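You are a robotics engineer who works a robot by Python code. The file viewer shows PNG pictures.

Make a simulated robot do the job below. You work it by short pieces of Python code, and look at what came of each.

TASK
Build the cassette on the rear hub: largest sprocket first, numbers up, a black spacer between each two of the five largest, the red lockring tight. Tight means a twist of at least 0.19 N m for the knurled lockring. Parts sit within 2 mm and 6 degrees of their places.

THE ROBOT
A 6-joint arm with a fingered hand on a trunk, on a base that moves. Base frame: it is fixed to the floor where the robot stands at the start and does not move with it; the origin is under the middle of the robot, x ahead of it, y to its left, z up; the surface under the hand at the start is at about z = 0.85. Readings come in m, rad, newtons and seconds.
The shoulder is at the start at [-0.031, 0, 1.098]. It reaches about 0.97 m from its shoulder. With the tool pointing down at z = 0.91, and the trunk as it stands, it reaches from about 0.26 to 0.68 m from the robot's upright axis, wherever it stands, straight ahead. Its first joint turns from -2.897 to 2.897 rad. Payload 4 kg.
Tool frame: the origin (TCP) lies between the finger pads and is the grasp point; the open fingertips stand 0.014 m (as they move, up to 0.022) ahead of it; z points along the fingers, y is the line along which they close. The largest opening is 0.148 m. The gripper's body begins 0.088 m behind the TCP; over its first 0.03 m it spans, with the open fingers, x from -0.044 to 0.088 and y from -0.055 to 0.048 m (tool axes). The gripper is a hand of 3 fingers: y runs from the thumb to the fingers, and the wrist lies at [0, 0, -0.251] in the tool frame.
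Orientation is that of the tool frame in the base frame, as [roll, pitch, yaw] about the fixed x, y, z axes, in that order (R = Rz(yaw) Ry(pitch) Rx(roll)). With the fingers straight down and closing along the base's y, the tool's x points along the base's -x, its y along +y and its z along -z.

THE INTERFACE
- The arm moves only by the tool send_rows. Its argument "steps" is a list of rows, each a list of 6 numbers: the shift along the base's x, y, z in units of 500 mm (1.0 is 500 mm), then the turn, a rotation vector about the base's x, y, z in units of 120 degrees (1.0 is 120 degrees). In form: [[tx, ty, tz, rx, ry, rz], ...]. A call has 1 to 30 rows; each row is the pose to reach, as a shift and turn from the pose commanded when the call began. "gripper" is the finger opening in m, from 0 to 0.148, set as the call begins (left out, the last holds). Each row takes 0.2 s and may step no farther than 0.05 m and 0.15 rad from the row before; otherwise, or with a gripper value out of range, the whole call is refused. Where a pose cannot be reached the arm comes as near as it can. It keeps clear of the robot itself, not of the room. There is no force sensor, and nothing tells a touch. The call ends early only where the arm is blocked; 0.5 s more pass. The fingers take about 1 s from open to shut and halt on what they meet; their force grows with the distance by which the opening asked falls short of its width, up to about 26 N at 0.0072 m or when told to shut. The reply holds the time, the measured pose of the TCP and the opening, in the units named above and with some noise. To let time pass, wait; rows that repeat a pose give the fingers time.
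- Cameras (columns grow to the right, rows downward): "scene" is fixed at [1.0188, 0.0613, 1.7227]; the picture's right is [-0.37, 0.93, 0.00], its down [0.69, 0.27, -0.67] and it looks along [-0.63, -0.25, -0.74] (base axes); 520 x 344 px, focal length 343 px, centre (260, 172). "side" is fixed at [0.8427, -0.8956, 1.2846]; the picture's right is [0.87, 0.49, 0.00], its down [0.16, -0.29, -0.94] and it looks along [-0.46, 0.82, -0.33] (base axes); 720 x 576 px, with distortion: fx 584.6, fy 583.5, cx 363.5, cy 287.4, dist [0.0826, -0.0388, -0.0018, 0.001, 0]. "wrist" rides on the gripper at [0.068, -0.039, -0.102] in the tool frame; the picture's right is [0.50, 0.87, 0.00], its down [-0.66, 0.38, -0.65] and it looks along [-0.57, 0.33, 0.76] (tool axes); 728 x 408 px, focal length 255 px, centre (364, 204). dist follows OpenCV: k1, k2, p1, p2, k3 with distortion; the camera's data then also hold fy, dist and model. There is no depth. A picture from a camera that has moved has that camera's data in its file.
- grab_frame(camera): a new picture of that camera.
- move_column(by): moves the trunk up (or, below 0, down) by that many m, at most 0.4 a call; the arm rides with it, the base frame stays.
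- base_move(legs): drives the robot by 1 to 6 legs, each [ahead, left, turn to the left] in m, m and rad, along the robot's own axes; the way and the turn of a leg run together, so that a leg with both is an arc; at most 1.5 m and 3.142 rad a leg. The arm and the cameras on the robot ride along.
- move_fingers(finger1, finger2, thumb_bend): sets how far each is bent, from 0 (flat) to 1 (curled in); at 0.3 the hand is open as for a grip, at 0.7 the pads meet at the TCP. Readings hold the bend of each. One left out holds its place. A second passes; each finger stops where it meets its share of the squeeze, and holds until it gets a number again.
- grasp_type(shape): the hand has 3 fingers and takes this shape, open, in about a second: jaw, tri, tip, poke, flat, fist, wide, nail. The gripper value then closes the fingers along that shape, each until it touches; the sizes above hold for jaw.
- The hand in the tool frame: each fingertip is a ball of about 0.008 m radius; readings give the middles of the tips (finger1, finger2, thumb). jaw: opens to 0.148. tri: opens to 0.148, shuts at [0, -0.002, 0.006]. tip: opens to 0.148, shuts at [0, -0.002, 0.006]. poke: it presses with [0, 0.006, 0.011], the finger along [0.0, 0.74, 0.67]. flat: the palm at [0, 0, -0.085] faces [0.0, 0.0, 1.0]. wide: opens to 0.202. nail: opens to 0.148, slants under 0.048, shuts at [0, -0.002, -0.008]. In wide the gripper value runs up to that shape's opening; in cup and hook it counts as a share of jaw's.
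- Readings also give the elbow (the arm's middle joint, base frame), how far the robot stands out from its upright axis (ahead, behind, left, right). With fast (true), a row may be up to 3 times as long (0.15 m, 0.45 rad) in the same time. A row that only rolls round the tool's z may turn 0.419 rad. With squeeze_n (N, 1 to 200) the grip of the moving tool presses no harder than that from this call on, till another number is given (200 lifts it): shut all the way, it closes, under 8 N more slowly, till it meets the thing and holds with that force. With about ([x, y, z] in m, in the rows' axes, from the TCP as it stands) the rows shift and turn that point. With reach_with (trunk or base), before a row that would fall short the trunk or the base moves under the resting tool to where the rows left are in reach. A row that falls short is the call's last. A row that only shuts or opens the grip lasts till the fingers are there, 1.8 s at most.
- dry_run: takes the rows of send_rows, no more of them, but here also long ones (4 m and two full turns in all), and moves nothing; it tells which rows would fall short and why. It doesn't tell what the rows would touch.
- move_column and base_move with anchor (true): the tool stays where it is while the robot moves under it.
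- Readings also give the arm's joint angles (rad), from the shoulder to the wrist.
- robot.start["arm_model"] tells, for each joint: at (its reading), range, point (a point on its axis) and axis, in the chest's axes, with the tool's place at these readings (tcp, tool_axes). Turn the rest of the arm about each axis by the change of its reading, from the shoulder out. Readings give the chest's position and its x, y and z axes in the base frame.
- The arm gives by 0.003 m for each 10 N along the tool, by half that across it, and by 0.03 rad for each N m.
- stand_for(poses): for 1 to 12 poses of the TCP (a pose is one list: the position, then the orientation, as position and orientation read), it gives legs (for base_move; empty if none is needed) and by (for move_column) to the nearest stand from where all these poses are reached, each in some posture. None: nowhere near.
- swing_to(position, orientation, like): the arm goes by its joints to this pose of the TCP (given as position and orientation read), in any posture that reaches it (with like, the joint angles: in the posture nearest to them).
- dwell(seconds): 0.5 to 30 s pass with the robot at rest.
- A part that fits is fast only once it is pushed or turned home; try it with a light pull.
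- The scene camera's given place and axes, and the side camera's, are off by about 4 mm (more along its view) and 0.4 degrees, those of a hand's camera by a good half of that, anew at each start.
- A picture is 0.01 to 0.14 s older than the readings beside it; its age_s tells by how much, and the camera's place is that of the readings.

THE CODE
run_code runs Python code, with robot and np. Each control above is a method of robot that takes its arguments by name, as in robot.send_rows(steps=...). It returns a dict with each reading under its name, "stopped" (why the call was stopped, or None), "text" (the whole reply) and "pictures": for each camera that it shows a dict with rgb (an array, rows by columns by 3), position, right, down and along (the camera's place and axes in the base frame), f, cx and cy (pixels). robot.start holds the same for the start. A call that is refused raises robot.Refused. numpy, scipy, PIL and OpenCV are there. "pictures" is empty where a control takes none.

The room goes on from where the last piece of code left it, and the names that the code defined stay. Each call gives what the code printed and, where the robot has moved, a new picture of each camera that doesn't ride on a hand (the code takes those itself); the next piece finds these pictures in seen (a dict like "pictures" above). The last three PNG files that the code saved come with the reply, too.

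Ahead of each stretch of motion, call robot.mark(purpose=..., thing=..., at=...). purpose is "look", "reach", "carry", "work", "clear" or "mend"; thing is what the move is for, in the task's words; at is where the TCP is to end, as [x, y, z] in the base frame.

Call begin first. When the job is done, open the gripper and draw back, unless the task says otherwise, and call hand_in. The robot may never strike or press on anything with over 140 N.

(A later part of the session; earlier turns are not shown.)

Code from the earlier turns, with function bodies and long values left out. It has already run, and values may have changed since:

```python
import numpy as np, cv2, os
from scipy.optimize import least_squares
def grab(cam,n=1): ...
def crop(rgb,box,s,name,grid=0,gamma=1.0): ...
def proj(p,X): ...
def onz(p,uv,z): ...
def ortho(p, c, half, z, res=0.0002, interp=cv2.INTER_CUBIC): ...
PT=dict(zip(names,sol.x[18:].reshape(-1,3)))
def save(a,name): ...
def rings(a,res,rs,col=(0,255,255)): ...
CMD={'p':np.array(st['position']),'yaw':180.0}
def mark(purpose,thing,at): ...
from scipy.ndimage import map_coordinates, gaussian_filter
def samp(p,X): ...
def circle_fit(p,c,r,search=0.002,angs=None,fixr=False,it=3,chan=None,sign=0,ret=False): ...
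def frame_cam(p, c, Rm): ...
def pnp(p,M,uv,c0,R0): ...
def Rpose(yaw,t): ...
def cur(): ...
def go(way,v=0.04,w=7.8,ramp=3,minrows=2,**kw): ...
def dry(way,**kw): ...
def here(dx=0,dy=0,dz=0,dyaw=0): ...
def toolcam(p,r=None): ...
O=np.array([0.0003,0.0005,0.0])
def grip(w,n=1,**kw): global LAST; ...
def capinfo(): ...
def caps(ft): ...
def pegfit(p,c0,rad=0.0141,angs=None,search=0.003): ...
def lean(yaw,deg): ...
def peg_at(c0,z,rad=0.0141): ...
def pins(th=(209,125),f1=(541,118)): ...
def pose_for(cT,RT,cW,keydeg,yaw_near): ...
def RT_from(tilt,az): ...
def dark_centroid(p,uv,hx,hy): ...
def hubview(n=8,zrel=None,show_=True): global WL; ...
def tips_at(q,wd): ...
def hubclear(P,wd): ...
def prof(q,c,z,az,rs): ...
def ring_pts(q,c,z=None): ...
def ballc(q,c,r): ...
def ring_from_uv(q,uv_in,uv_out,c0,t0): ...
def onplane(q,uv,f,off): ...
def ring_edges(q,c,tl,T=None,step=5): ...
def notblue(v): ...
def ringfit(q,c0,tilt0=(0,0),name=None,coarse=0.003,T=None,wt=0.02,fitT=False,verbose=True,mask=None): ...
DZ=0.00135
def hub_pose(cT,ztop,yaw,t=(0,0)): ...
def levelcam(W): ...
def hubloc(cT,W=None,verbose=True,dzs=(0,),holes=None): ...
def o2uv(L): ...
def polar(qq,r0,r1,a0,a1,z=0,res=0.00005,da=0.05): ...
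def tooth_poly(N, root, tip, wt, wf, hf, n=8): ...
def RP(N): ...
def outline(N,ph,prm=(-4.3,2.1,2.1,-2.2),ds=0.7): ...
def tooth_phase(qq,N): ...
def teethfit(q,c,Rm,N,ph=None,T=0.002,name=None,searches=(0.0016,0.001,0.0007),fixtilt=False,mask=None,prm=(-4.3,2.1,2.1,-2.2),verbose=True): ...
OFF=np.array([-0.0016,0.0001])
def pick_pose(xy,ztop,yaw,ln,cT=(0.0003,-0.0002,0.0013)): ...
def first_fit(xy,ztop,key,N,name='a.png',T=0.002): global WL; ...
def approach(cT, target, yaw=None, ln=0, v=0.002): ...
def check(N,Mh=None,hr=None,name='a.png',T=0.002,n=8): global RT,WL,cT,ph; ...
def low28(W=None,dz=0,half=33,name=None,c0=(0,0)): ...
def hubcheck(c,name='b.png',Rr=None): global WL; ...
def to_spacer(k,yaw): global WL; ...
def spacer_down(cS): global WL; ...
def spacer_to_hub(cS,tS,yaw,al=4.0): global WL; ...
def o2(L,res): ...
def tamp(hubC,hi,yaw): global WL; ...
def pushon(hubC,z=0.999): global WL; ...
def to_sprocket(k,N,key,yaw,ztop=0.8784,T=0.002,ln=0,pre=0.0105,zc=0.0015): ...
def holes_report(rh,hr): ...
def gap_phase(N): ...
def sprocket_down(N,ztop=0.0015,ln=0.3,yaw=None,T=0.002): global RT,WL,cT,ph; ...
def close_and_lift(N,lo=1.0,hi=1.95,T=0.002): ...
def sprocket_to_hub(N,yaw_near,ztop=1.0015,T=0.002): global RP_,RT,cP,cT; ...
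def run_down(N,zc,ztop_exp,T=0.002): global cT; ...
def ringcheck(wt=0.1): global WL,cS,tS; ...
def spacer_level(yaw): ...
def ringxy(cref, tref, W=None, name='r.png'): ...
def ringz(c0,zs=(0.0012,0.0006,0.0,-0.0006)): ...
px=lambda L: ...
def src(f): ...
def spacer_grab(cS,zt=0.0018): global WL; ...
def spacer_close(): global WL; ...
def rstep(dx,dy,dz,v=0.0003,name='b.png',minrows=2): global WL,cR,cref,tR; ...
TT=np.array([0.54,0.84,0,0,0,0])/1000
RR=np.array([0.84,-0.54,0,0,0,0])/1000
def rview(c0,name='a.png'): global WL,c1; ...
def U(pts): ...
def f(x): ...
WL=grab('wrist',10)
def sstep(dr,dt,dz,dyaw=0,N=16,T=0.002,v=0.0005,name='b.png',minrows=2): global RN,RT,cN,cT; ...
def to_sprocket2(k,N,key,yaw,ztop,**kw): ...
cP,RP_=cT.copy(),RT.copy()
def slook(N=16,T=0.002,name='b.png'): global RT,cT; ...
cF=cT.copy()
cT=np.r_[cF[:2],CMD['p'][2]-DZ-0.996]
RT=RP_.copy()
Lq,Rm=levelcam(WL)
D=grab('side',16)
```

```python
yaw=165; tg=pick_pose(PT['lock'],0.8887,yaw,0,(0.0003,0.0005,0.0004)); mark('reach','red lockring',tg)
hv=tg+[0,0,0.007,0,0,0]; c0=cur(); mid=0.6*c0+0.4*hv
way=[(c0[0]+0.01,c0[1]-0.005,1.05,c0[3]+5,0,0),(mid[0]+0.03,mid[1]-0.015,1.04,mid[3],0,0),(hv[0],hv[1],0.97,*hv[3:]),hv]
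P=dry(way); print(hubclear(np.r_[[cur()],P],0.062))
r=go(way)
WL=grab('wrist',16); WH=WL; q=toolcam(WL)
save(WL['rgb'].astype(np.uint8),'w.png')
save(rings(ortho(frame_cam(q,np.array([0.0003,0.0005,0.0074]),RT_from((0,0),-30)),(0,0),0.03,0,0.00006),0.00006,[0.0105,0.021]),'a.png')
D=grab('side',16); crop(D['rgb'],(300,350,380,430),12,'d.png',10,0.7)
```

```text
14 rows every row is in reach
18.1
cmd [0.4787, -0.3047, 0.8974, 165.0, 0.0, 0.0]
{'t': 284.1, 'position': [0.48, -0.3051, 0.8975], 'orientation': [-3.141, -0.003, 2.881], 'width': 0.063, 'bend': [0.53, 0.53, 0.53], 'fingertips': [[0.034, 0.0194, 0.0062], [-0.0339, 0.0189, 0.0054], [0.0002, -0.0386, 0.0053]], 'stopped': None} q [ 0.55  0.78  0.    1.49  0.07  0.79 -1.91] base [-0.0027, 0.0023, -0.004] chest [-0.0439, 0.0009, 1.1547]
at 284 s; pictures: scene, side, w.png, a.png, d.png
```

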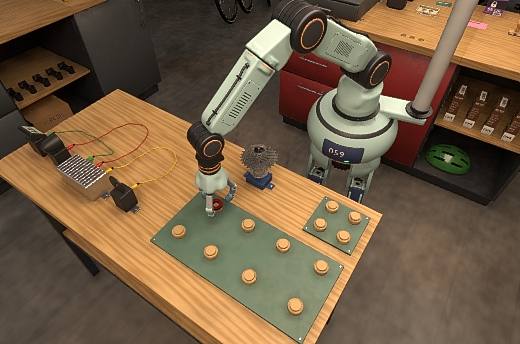

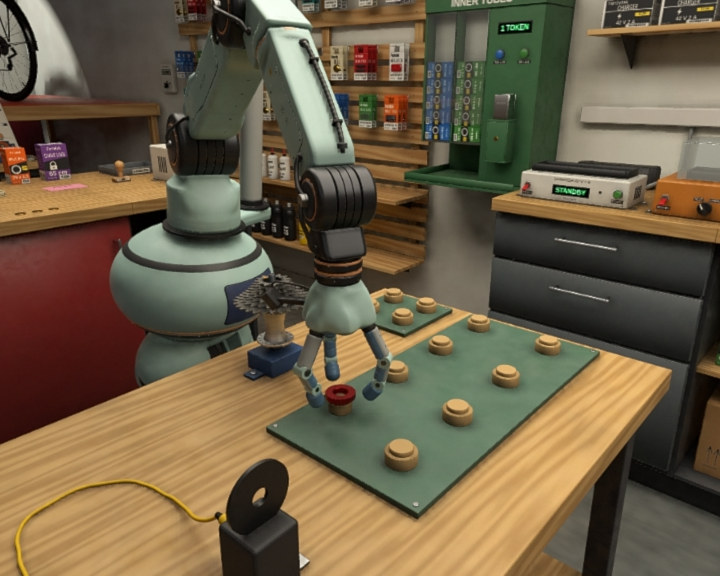

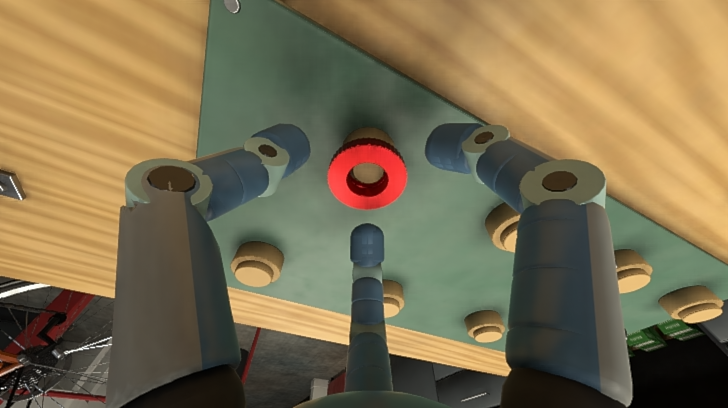

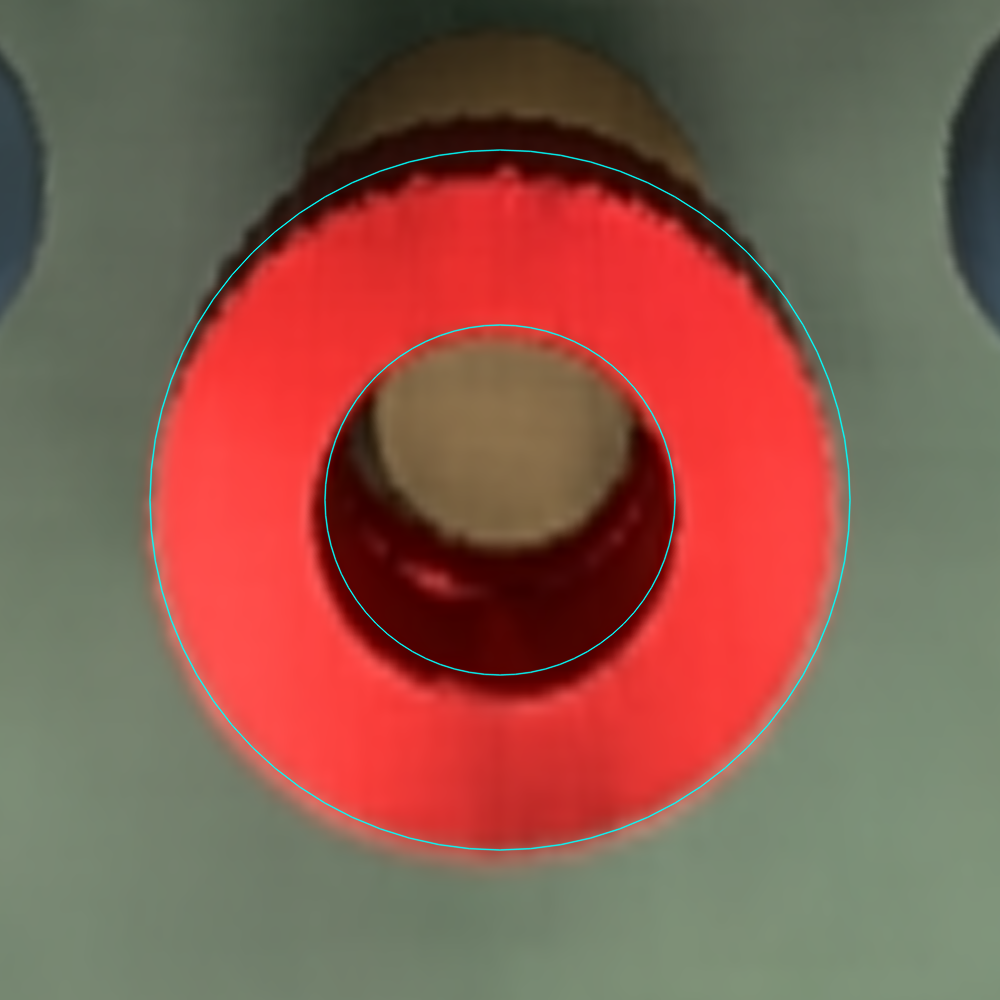

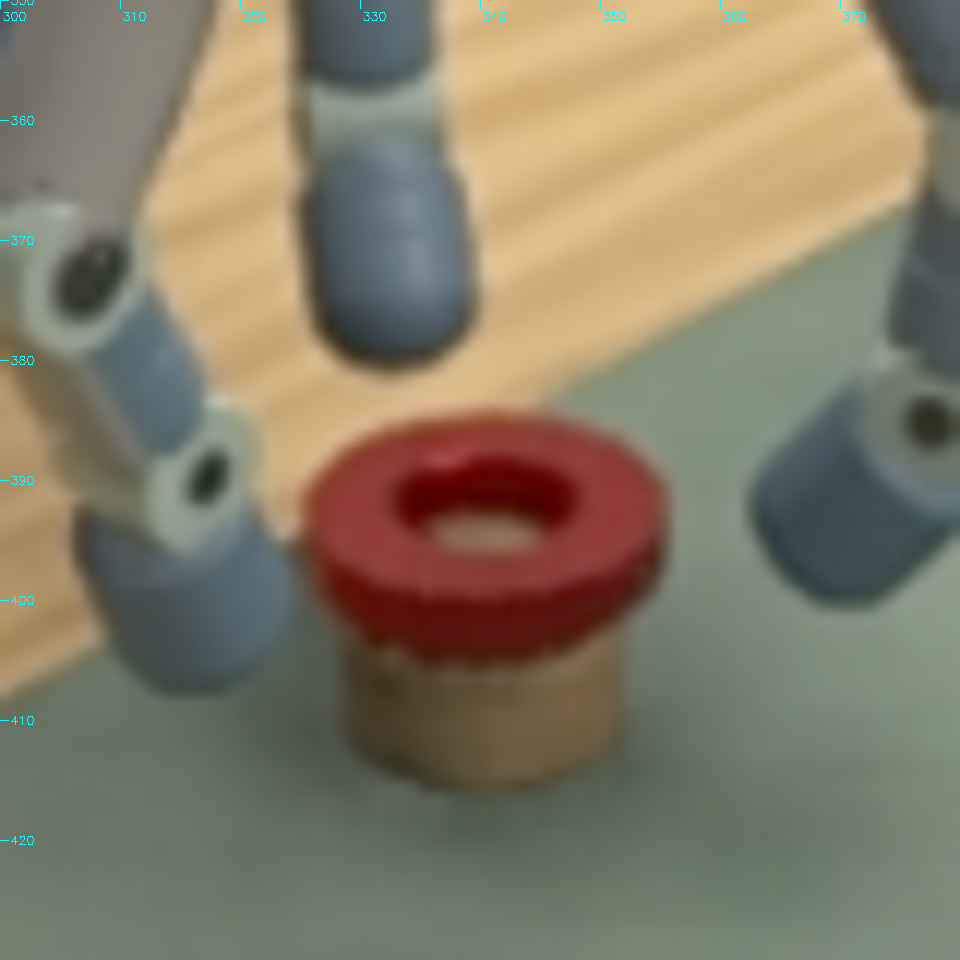

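```python
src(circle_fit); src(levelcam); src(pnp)
def lock_edges(q,c,Rr,ro,ri,s_=0.0015,step=4):
    qq=frame_cam(q,c,Rr); a=np.radians(np.arange(0,360,step)); rs=np.linspace(-s_,s_,41); out=[]
    for r0,sg in ((ro,-1),(ri,1)):
        X=np.stack([np.cos(a)[:,None]*(r0+rs),np.sin(a)[:,None]*(r0+rs),0*a[:,None]*rs],-1); v=samp(qq,X)
        red=gaussian_filter(v[...,0]-0.5*(v[...,1]+v[...,2])*0.9,(0,1.5)); G=np.gradient(red,axis=1)*sg/(2*s_/40*1000)
        i=G.argmax(1); inside=samp(qq,np.c_[np.cos(a)*(r0+sg*0.0016),np.sin(a)*(r0+sg*0.0016),0*a]); outside=samp(qq,np.c_[np.cos(a)*(r0-sg*0.0014),np.sin(a)*(r0-sg*0.0014),0*a])
        ok=(i>1)&(i<39)&(G.max(1)>25)&(inside[:,0]>1.6*inside[:,1])&notblue(outside)
        w=np.maximum(G-0.6*G.max(1,keepdims=True),0); off=(w*rs).sum(1)/(w.sum(1)+1e-9)
        out.append(proj(qq,np.c_[np.cos(a)*(r0+off),np.sin(a)*(r0+off),0*a][ok]))
    return out
def lockfit(q,c,t=(0,0),ro=None,ri=None,free='z',name=None,wt=0.05,verbose=True):
    c=np.array(c,float); t=np.array(t,float); t0=t.copy(); ro=LRO if ro is None else ro; ri=LRI if ri is None else ri
    for s_ in (0.002,0.0012,0.0009):
        uo,ui=lock_edges(q,c,RT_from(t,-30),ro,ri,s_)
        def f(x):
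            g=frame_cam(q,x[:3],RT_from(x[3:5],-30))
            e=np.r_[np.linalg.norm(onz(g,uo,0)[:,:2],axis=1)-x[5],np.linalg.norm(onz(g,ui,0)[:,:2],axis=1)-x[6]]*1000
            return np.r_[e,(x[3:5]-t0)*wt,((x[2]-c[2])*1e6 if free=='r' else 0),((x[5]-ro)*1e6 if free!='r' else 0),((x[6]-ri)*1e6 if free!='r' else 0)]
        s=least_squares(f,np.r_[c,t,ro,ri],loss='soft_l1',f_scale=0.12,x_scale=[.001]*3+[1,1,.001,.001]); c=s.x[:3]; t=s.x[3:5]; ro,ri=s.x[5:]
    if verbose: print('lock',np.round(c*1000,2),'tilt',np.round(t,2),'radii',round(ro*1000,2),round(ri*1000,2),'n',len(uo),len(ui),'err',round(float(np.median(np.abs(s.fun))),3))
    if name:
        qq=frame_cam(q,c,RT_from(t,-30)); a=rings(ortho(qq,(0,0),0.03,0,0.00006),0.00006,[ri,ro])
        for p_ in onz(qq,np.r_[uo,ui],0): cv2.circle(a,(int(500-p_[1]/0.00006),int(500-p_[0]/0.00006)),2,(255,255,0),-1)
        save(a,name)
    return c,t,ro,ri
q=toolcam(WH); cL,tL,LRO,LRI=lockfit(q,[-0.0005,0.0008,0.0074],ro=0.0207,ri=0.011,free='r',name='a.png')
Lq,Rm=levelcam(WH); pc=np.r_[CMD['p'][:2]-OFF,CMD['p'][2]-DZ]
print('ring world',Rm@cL+pc,'tilt',np.degrees((Rm@RT_from(tL,-30))[:2,2]))
for k in ['p24','p16','p28','p12','p18','p21']:
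    c0=np.array(PT[k])-pc; f_=circle_fit(Lq,c0,0.014,0.003,chan=[1,1,0],sign=-1); print(k,np.round((f_[0]-c0)*1000,2),round(f_[1]*1000,2),round(f_[2],2),np.round(proj(Lq,c0)[0]))
c0=np.array(PT['b1'])-pc; f_=circle_fit(Lq,c0,0.003,0.0015,chan=[1,0,1],sign=-1); print('b1',np.round((f_[0]-c0)*1000,2),round(f_[1]*1000,2),f_[2],proj(Lq,c0))
```

```text
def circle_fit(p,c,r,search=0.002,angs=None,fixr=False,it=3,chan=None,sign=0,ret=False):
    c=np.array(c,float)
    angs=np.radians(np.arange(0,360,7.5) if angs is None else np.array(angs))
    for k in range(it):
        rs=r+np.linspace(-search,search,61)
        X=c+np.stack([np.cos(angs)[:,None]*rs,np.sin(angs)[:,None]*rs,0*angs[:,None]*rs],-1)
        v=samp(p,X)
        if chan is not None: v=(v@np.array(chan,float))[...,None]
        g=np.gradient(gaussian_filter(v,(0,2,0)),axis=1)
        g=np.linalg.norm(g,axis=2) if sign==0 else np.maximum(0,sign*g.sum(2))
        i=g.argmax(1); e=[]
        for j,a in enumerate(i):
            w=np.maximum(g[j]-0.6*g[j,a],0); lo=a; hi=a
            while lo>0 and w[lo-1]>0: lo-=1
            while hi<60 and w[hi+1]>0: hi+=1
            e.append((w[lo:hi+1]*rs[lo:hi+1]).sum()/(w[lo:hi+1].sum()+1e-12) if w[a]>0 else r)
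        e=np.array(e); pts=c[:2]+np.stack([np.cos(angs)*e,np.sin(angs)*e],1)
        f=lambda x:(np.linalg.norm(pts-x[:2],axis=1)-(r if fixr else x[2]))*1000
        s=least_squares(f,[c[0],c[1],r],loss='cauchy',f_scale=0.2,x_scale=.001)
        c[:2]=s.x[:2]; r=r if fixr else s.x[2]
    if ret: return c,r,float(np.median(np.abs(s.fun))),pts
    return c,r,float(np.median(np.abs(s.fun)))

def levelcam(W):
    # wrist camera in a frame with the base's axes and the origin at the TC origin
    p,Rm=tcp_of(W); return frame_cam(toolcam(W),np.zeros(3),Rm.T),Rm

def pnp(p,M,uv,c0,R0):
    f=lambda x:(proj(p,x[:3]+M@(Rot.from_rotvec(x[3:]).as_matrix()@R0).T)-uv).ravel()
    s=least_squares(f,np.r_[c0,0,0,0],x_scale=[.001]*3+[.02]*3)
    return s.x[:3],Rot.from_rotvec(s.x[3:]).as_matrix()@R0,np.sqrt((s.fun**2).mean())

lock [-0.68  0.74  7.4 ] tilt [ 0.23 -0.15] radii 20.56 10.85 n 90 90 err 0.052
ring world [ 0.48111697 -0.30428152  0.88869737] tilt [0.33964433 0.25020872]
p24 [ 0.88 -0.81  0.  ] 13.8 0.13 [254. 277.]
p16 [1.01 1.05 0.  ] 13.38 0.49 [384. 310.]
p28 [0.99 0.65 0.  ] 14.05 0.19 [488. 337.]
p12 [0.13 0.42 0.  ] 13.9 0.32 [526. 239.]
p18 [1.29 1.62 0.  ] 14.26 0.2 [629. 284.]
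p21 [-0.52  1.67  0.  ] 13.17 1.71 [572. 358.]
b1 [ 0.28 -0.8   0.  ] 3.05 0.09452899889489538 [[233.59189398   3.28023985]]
at 284 s; pictures: a.png
```

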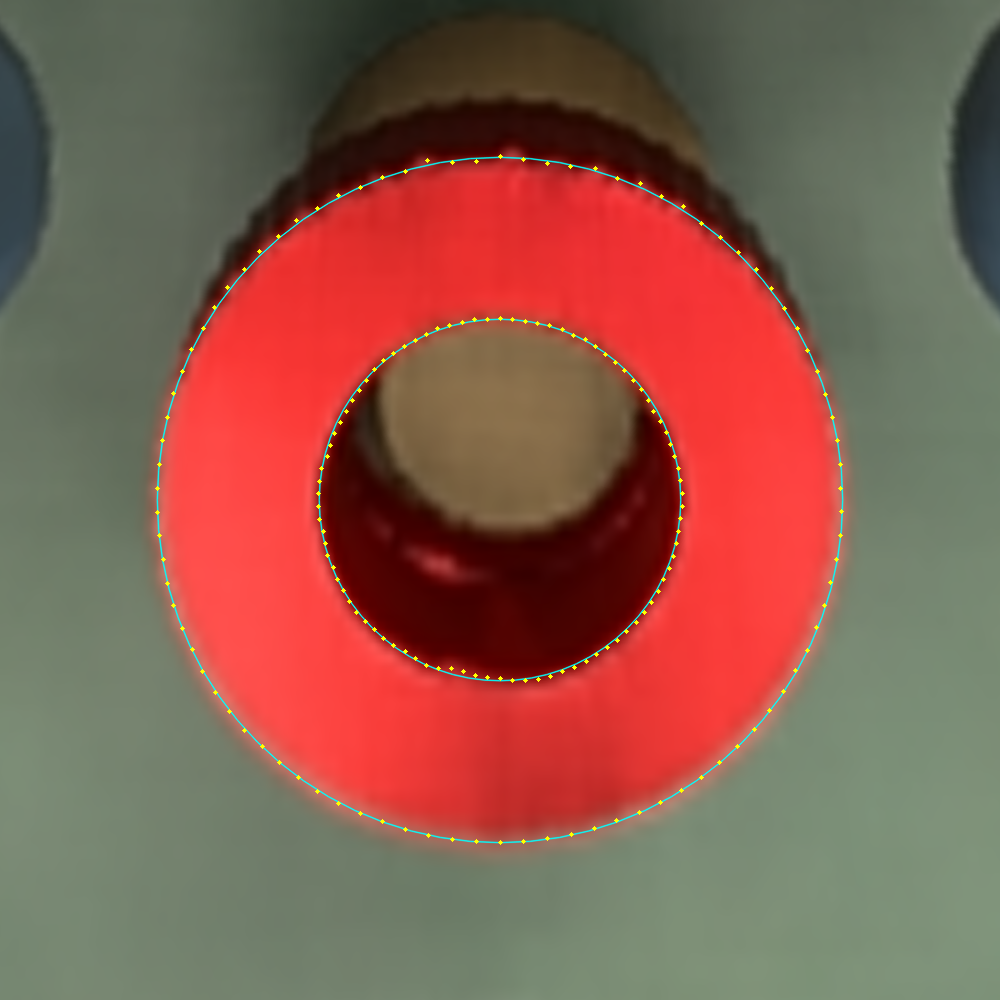

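```python
cL,tL,LRO,LRI=lockfit(toolcam(WH),toolcam(WH)['position']+(cL-toolcam(WH)['position'])*(0.0067-toolcam(WH)['position'][2])/(cL[2]-toolcam(WH)['position'][2]),ro=0.02045,ri=0.0108,free='r')
approach(cL,np.array([0.0003,0.0010,0.0004]),v=0.003)
def lcheck(c=None,name='a.png',n=12):
    global WL,cL,tL
    WL=grab('wrist',n); cL,tL,_,_=lockfit(toolcam(WL),cL if c is None else c,tL,name=name)
    Lq,Rm=levelcam(WL); print('   world tilt',np.round(np.degrees((Rm@RT_from(tL,-30))[:2,2]),2),'top z nominal',round((Rm@cL)[2]+CMD['p'][2]-DZ,4))
lcheck([0.0003,0.001,0.0004])
Lq,Rm=levelcam(WL); pc=np.r_[CMD['p'][:2]-OFF,CMD['p'][2]-DZ]; print('ring world',Rm@cL+pc)
for k in ['p24','p16','p28','p12','p18']:
    c0=np.array(PT[k])-pc; f_=circle_fit(Lq,c0,0.014,0.003,chan=[1,1,0],sign=-1); print(k,np.round((f_[0]-c0)*1000,2),round(f_[1]*1000,2),round(f_[2],2),np.round(proj(Lq,c0)[0]))
```

```text
lock [-0.25  0.47  6.7 ] tilt [ 0.23 -0.15] radii 20.43 10.78 n 90 90 err 0.052
cmd [0.4791, -0.3053, 0.8912, 165.0, 0.0, -0.0]
{'t': 285.0, 'position': [0.4805, -0.3059, 0.892], 'orientation': [-3.141, -0.001, 2.879], 'width': 0.063, 'bend': [0.53, 0.53, 0.53], 'fingertips': [[0.034, 0.0194, 0.0062], [-0.0339, 0.0189, 0.0054], [0.0002, -0.0386, 0.0053]], 'stopped': None} q [ 0.55  0.79  0.    1.48  0.07  0.78 -1.91] base [-0.0027, 0.0023, -0.004] chest [-0.0439, 0.0009, 1.1547]
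lock [0.67 1.2  1.4 ] tilt [ 0.27 -0.18] radii 20.43 10.78 n 90 90 err 0.057
   world tilt [0.41 0.15] top z nominal 0.8884
ring world [ 0.48033731 -0.30411237  0.88839526]
p24 [-1.69  0.06  0.  ] 13.58 0.1 [252. 284.]
p16 [-1.27  0.77  0.  ] 13.14 0.38 [386. 317.]
p28 [-1.35 -0.33  0.  ] 14.0 0.21 [491. 343.]
p12 [-0.26  0.22  0.  ] 14.0 0.8 [531. 246.]
p18 [-0.04  1.16  0.  ] 14.09 0.26 [636. 290.]
at 285 s; pictures: scene, side, a.png
```

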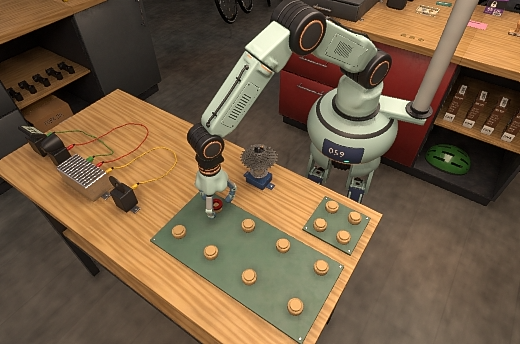

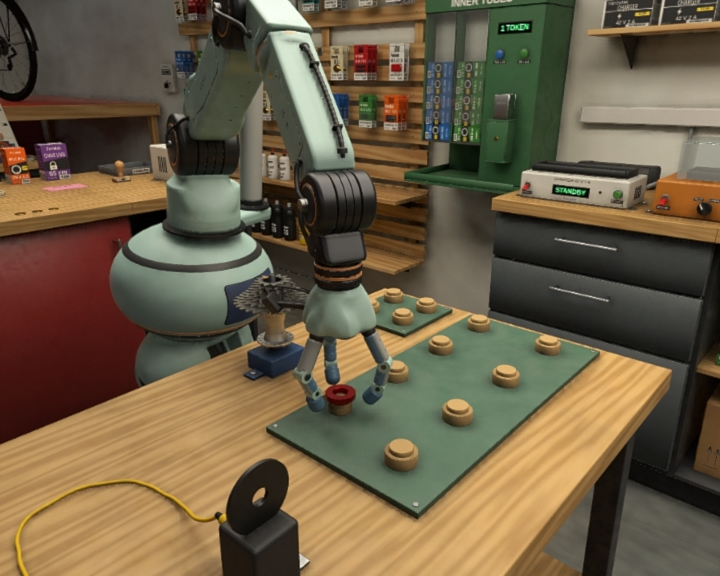

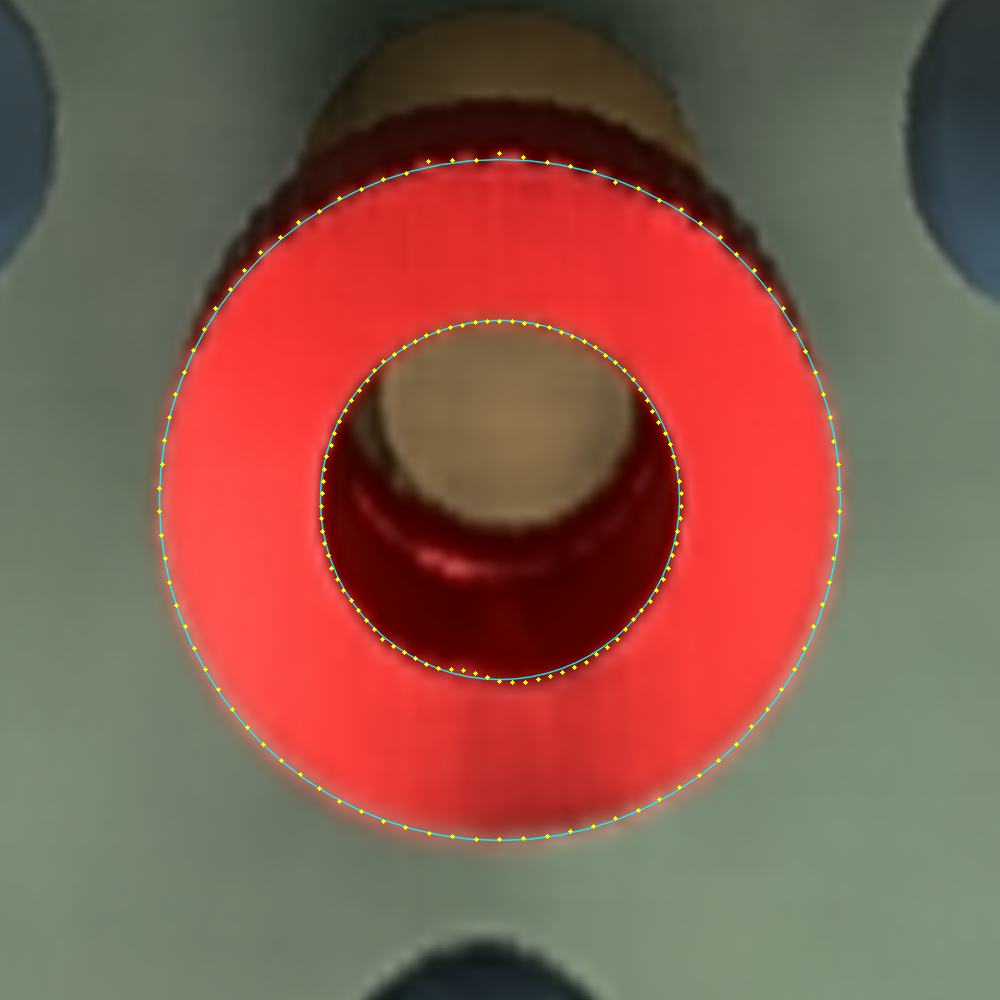

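```python
go([here(dz=-0.0009)],v=0.001,ramp=1); lcheck([0.0005,0.0012,0.0005],name=None)
if -1.0<cL[2]*1000<1.0:
    grip(0.028,squeeze_n=7); lcheck(name=None)
    if np.linalg.norm(tL)<2.5:
        mark('carry','red lockring',[0.3153,-0.2279,1.009])
        go([here(dz=0.003)],v=0.001,minrows=4,squeeze_n=200); lcheck()
D=grab('side',16); crop(D['rgb'],(300,350,380,430),12,'d.png',10,0.7)
```

```text
cmd [0.4791, -0.3053, 0.8903, 165.0, 0.0, 0.0]
{'t': 285.5, 'position': [0.4813, -0.3057, 0.8904], 'orientation': [-3.141, -0.001, 2.879], 'width': 0.063, 'bend': [0.53, 0.53, 0.53], 'fingertips': [[0.034, 0.0194, 0.0062], [-0.0339, 0.0189, 0.0054], [0.0002, -0.0386, 0.0053]], 'stopped': None} q [ 0.55  0.8   0.    1.48  0.07  0.78 -1.91] base [-0.0027, 0.0023, -0.004] chest [-0.0439, 0.0009, 1.1547]
lock [0.74 1.27 0.41] tilt [ 0.3  -0.11] radii 20.43 10.78 n 90 90 err 0.046
   world tilt [0.32 0.18] top z nominal 0.8885
{'t': 286.5, 'position': [0.4812, -0.3056, 0.8903], 'orientation': [-3.141, -0.001, 2.879], 'width': 0.0397, 'bend': [0.61, 0.61, 0.59], 'fingertips': [[0.0219, 0.0129, 0.0048], [-0.0221, 0.0121, 0.0051], [-0.0007, -0.0264, 0.0048]], 'stopped': None} q [ 0.55  0.8   0.    1.48  0.07  0.78 -1.91] base [-0.0027, 0.0023, -0.004] chest [-0.044, 0.0009, 1.1547]
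lock [ 0.48  0.12 -0.04] tilt [-0.07  0.51] radii 20.43 10.78 n 63 90 err 0.064
   world tilt [-0.19 -0.33] top z nominal 0.8889
cmd [0.4791, -0.3053, 0.8933, 165.0, 0.0, 0.0]
{'t': 288.0, 'position': [0.4804, -0.3049, 0.8938], 'orientation': [-3.141, -0.001, 2.879], 'width': 0.0387, 'bend': [0.62, 0.62, 0.6], 'fingertips': [[0.0209, 0.0129, 0.0043], [-0.0213, 0.0123, 0.0052], [-0.0001, -0.0239, 0.0049]], 'stopped': None} q [ 0.55  0.79  0.    1.48  0.07  0.78 -1.91] base [-0.0027, 0.0023, -0.004] chest [-0.044, 0.0009, 1.1547]
lock [ 0.33  0.57 -0.73] tilt [0.37 0.66] radii 20.43 10.78 n 60 90 err 0.059
   world tilt [ 0.33 -0.58] top z nominal 0.8926
at 288 s; pictures: scene, side, a.png, d.png
```

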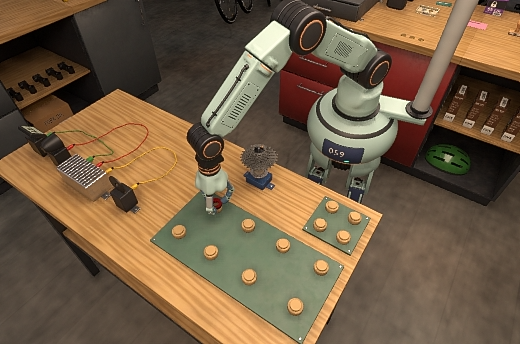

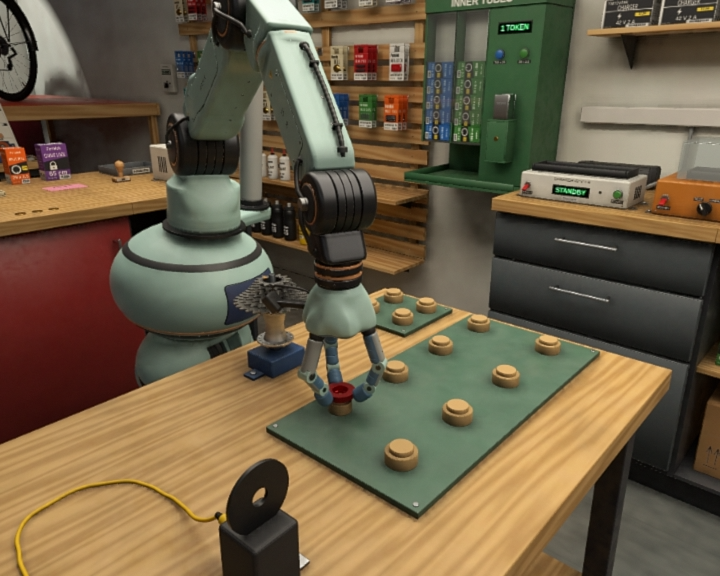

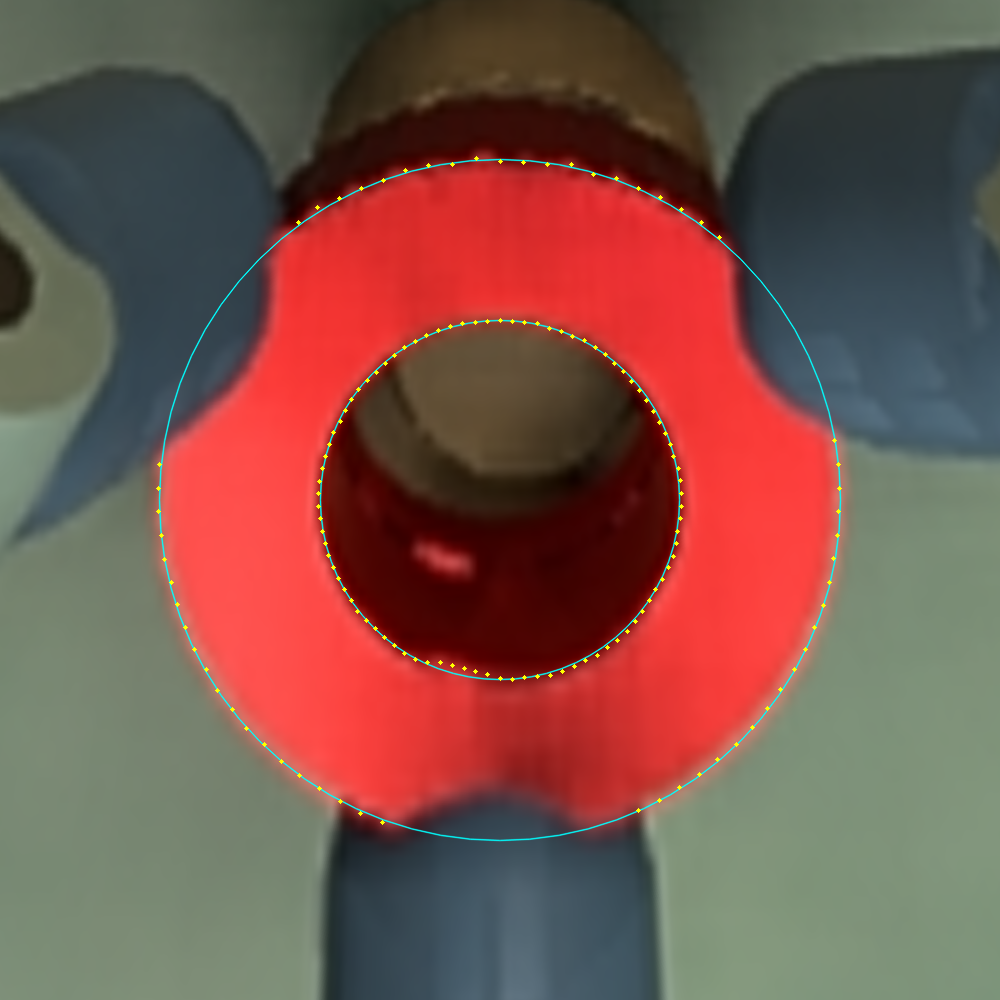

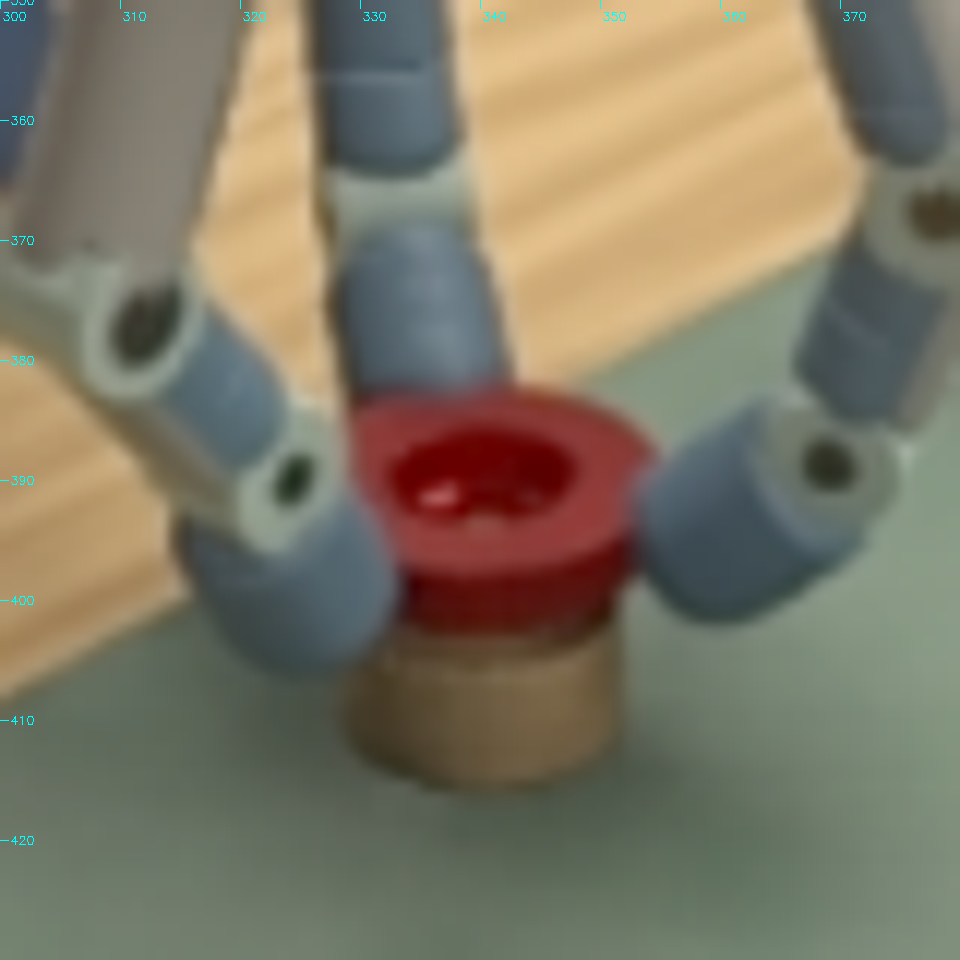

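```python
yaw=215; HO=np.array([0.3150,-0.2277])
tg=np.r_[np.r_[HO,1.0118+DZ]-Rpose(yaw,(0,0)).apply(cL-O),yaw,0,0]; c0=cur(); mid=0.5*(c0+tg); print(np.round(tg,4))
way=[(c0[0],c0[1],0.97,*c0[3:]),(mid[0]+0.02,mid[1]-0.01,1.06,*mid[3:]),(tg[0],tg[1],1.075,*tg[3:]),tg]
P=dry(way,v=0.03)
dmin=min(np.hypot(max(np.linalg.norm(p[:2]-HO)-0.06-0.04,0),max(p[2]-0.014-0.997,0)) for p in P if np.linalg.norm(p[:2]-HO)>0.004); print('clear',dmin, np.round(P[:,:4],3).tolist())
go(way,v=0.03); lcheck()
def lhub(name='b.png'):
    global WL
    Lq,Rm=levelcam(WL); cW=Rm@cL; z0=-(CMD['p'][2]-DZ); out=[]
    k,e,n=low28(dz=0.0005,c0=cW); print('28T rel.',np.round((k-cW)[:2]*1000,2),round(e,2),n)
    for dz in (0,0.001):
        ax,ra,e=circle_fit(Lq,[k[0],k[1],1.0046+z0+dz],0.0046,0.002,chan=[0,1,1],sign=-1,fixr=True)
        ax,ra,e=circle_fit(Lq,ax,0.0045,0.0008,chan=[0,1,1],sign=-1); print('dz',dz,'axle rel.',np.round((ax-cW)[:2]*1000,2),round(ra*1000,2),round(e,2),'top z',round(cW[2]-z0-dz,4)); out.append(ax-cW)
    e=(k-cW)[:2]*1000; print('to move: r %.2f t %.2f'%(e@RR[:2]*1000,e@TT[:2]*1000))
    return k-cW,out
o=lhub()
D=grab('side',16); crop(D['rgb'],(235,245,315,315),12,'d.png',10,0.7)
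```

```text
[  0.3151  -0.2277   1.0124 215.       0.       0.    ]
14 rows every row is in reach
clear 0.037294758529628415 [[0.479, -0.305, 0.903, 165.0], [0.479, -0.305, 0.921, 165.031], [0.477, -0.304, 0.95, 165.83], [0.469, -0.301, 0.976, 168.888], [0.457, -0.295, 1.001, 173.9], [0.442, -0.288, 1.024, 180.018], [0.423, -0.279, 1.043, 186.599], [0.401, -0.269, 1.057, 193.319], [0.377, -0.257, 1.066, 199.868], [0.351, -0.245, 1.069, 206.11], [0.326, -0.233, 1.065, 212.224], [0.315, -0.228, 1.041, 214.915], [0.315, -0.228, 1.022, 215.0], [0.315, -0.228, 1.012, 215.0]]
cmd [0.3151, -0.2277, 1.0124, 215.0, 0.0, 0.0]
{'t': 291.3, 'position': [0.3176, -0.2282, 1.0129], 'orientation': [-3.14, -0.006, -2.533], 'width': 0.0387, 'bend': [0.62, 0.62, 0.6], 'fingertips': [[0.0209, 0.0129, 0.0043], [-0.0213, 0.0123, 0.0052], [0.0, -0.0241, 0.0045]], 'stopped': None} q [ 0.62  0.22  0.    2.12  0.08  0.72 -2.86] base [-0.0027, 0.0023, -0.004] chest [-0.044, 0.001, 1.1547]
lock [-0.12  0.94  0.28] tilt [0.51 0.51] radii 20.43 10.78 n 56 90 err 0.115
   world tilt [ 0.93 -0.01] top z nominal 1.0108
28T rel. [ 0.12 -1.95] 0.14 85
dz 0 axle rel. [ 0.59 -1.24] 4.31 0.06 top z 1.0108
dz 0.001 axle rel. [ 0.3  -1.89] 4.27 0.06 top z 1.0098
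to move: r 1.15 t -1.57
at 291 s; pictures: scene, side, a.png, d.png
```

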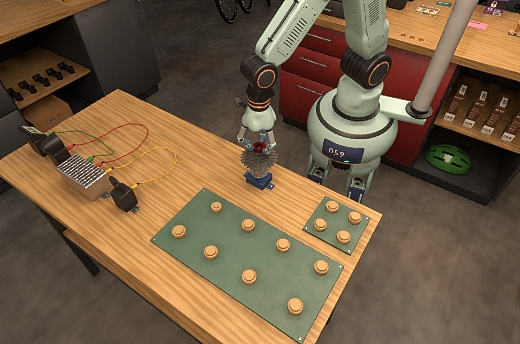

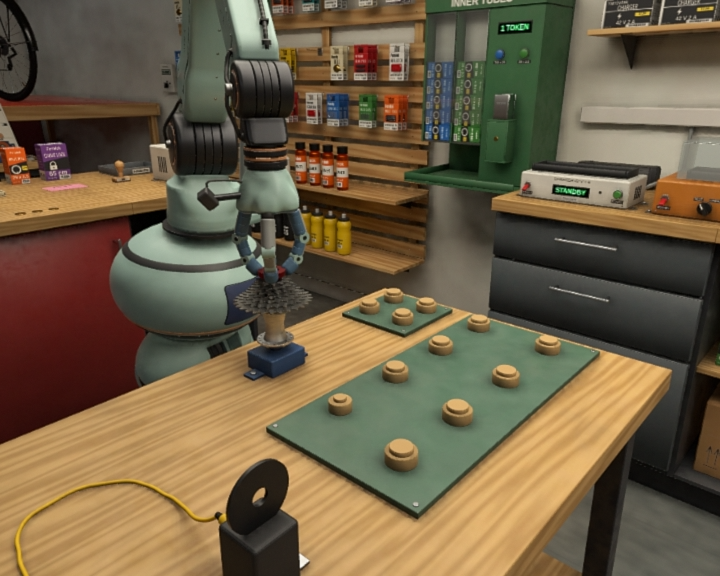

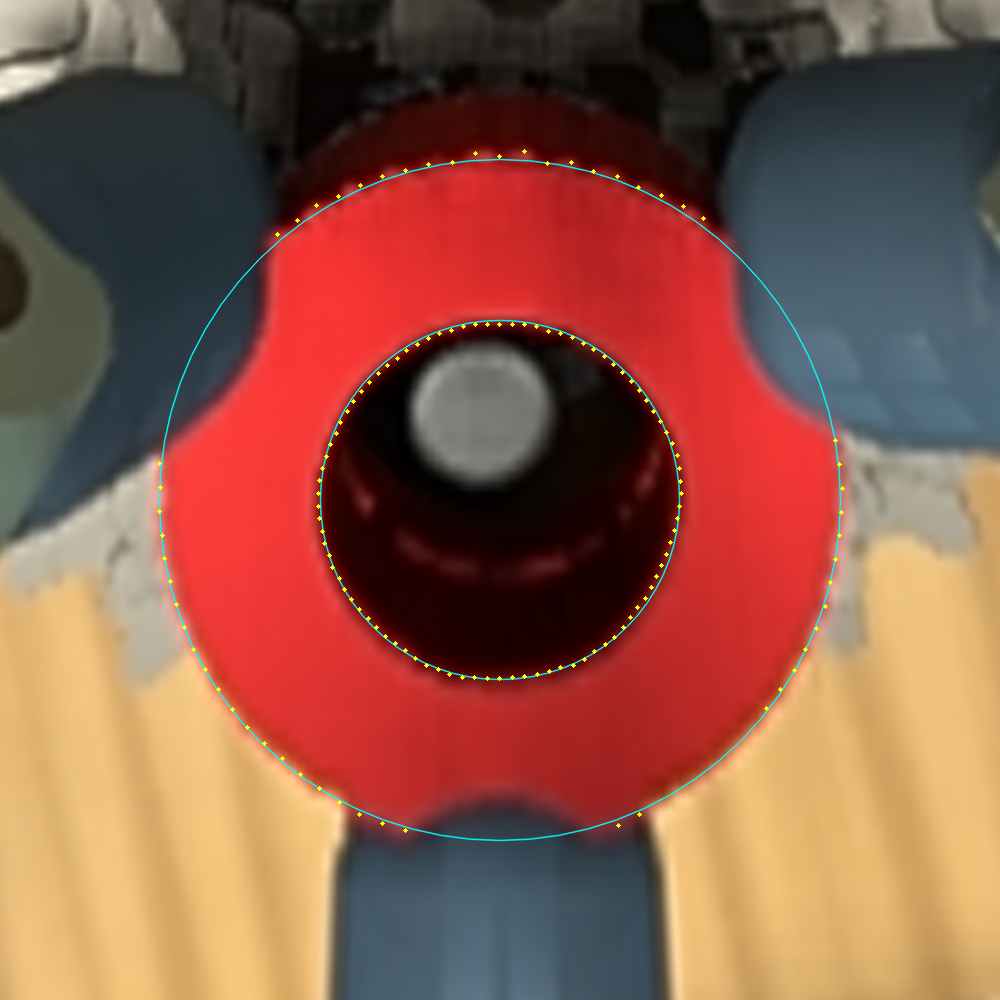

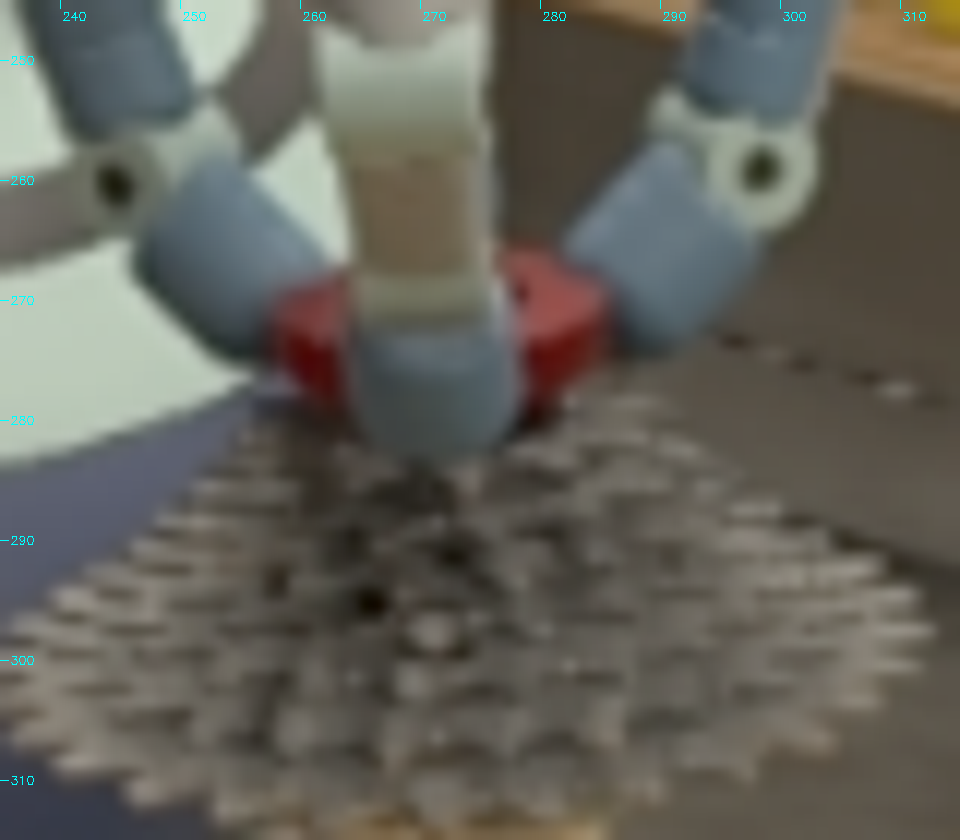

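```python
ZL=-0.00073
def llook(name='a.png'):
    global cL
    lcheck(name=name); q=toolcam(WL)['position']; cL=q+(cL-q)*(ZL-q[2])/(cL[2]-q[2]); print('   at fixed depth',np.round(cL*1000,2)); return lhub()
def lstep(dr,dt,dz,dyaw=0,v=0.0005,name='a.png',minrows=2):
    go([here(dz=dz/1000,dyaw=dyaw)+dr*RR+dt*TT],v=v,ramp=1,minrows=minrows); return llook(name)
o=lstep(0.7,-0.6,-1.0,v=0.0006)
```

```text
cmd [0.3153, -0.2286, 1.0114, 215.0, 0.0, 0.0]
{'t': 291.9, 'position': [0.3177, -0.2281, 1.0122], 'orientation': [-3.14, -0.005, -2.533], 'width': 0.0387, 'bend': [0.62, 0.62, 0.6], 'fingertips': [[0.0209, 0.0129, 0.0043], [-0.0213, 0.0123, 0.0052], [0.0, -0.0241, 0.0045]], 'stopped': None} q [ 0.62  0.22  0.    2.12  0.08  0.72 -2.86] base [-0.0027, 0.0023, -0.004] chest [-0.0439, 0.0008, 1.1547]
lock [-0.07  0.91  0.21] tilt [0.58 0.47] radii 20.43 10.78 n 56 90 err 0.123
   world tilt [0.96 0.13] top z nominal 1.0099
   at fixed depth [ 0.54  0.53 -0.73]
28T rel. [-0.08 -0.19] 0.14 85
dz 0 axle rel. [0.47 0.59] 4.29 0.05 top z 1.0108
dz 0.001 axle rel. [ 0.18 -0.07] 4.25 0.05 top z 1.0098
to move: r 0.04 t -0.21
at 292 s; pictures: scene, side, a.png
```

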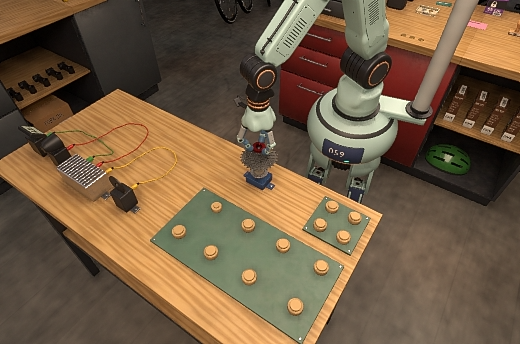

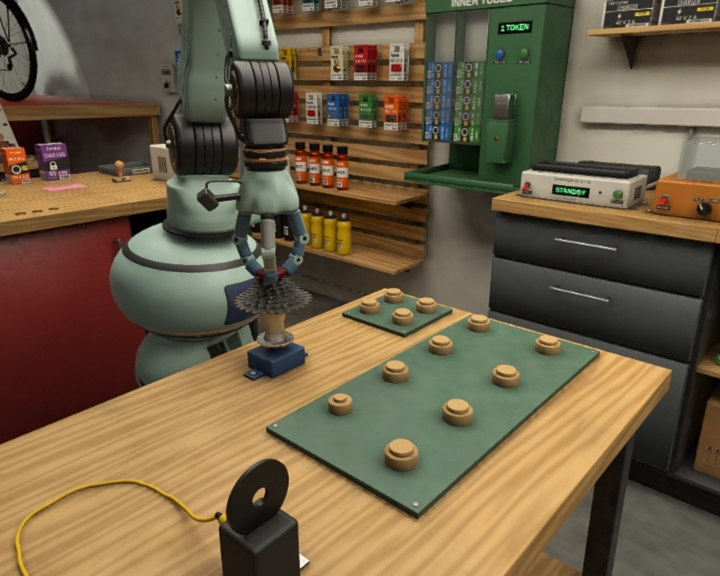

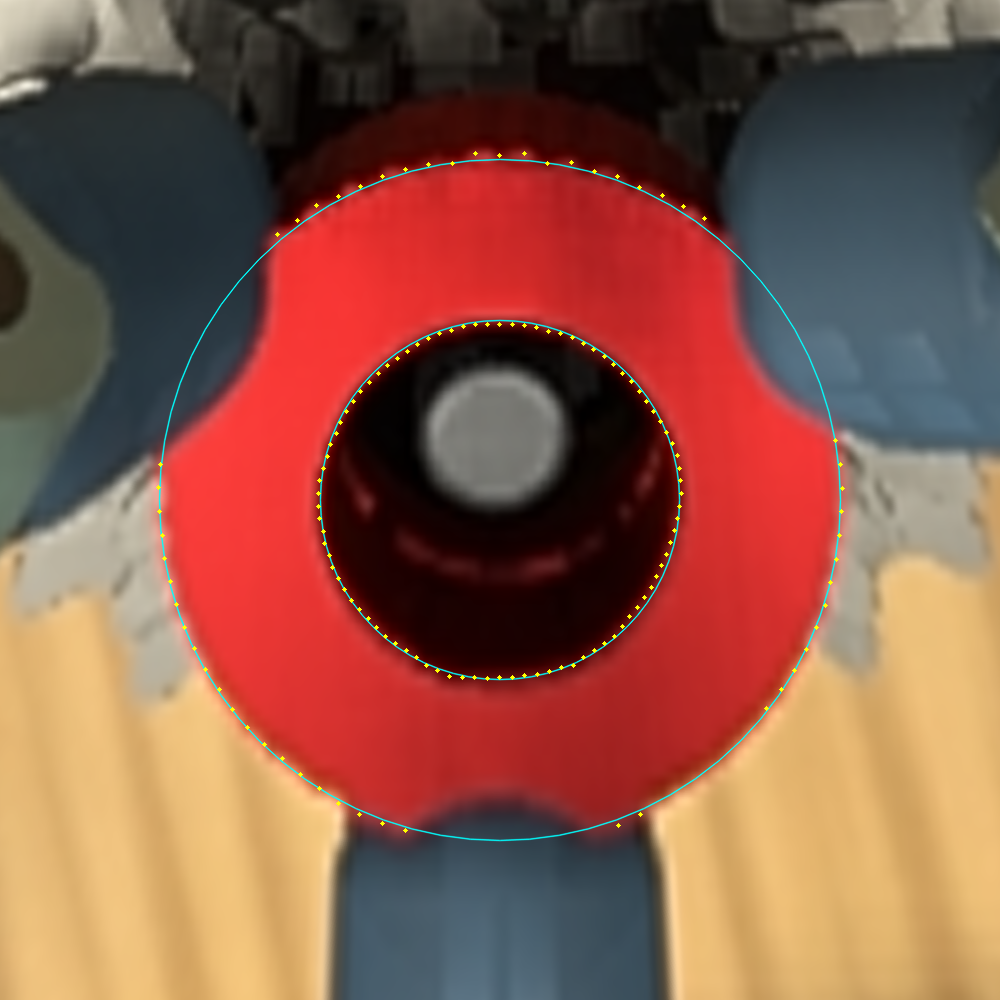

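```python
o=lstep(0.1,0,-3.0,v=0.0008)
```

```text
cmd [0.3154, -0.2287, 1.0084, 215.0, 0.0, 0.0]
{'t': 292.9, 'position': [0.3165, -0.2287, 1.0092], 'orientation': [-3.138, -0.005, -2.533], 'width': 0.0388, 'bend': [0.62, 0.62, 0.6], 'fingertips': [[0.0209, 0.0129, 0.0043], [-0.0213, 0.0123, 0.0052], [0.0, -0.0241, 0.0045]], 'stopped': None} q [ 0.62  0.22  0.    2.12  0.08  0.71 -2.86] base [-0.0027, 0.0023, -0.004] chest [-0.0441, 0.001, 1.1547]
lock [-0.1   1.08  0.01] tilt [ 0.3  -0.14] radii 20.43 10.78 n 60 90 err 0.112
   world tilt [0.29 0.5 ] top z nominal 1.0071
   at fixed depth [ 0.38  0.78 -0.73]
28T rel. [-0.34 -0.57] 0.17 83
dz 0 axle rel. [-0.18 -0.52] 4.28 0.08 top z 1.0078
dz 0.001 axle rel. [-0.47 -1.2 ] 4.24 0.08 top z 1.0068
to move: r 0.02 t -0.66
at 293 s; pictures: scene, side, a.png
```

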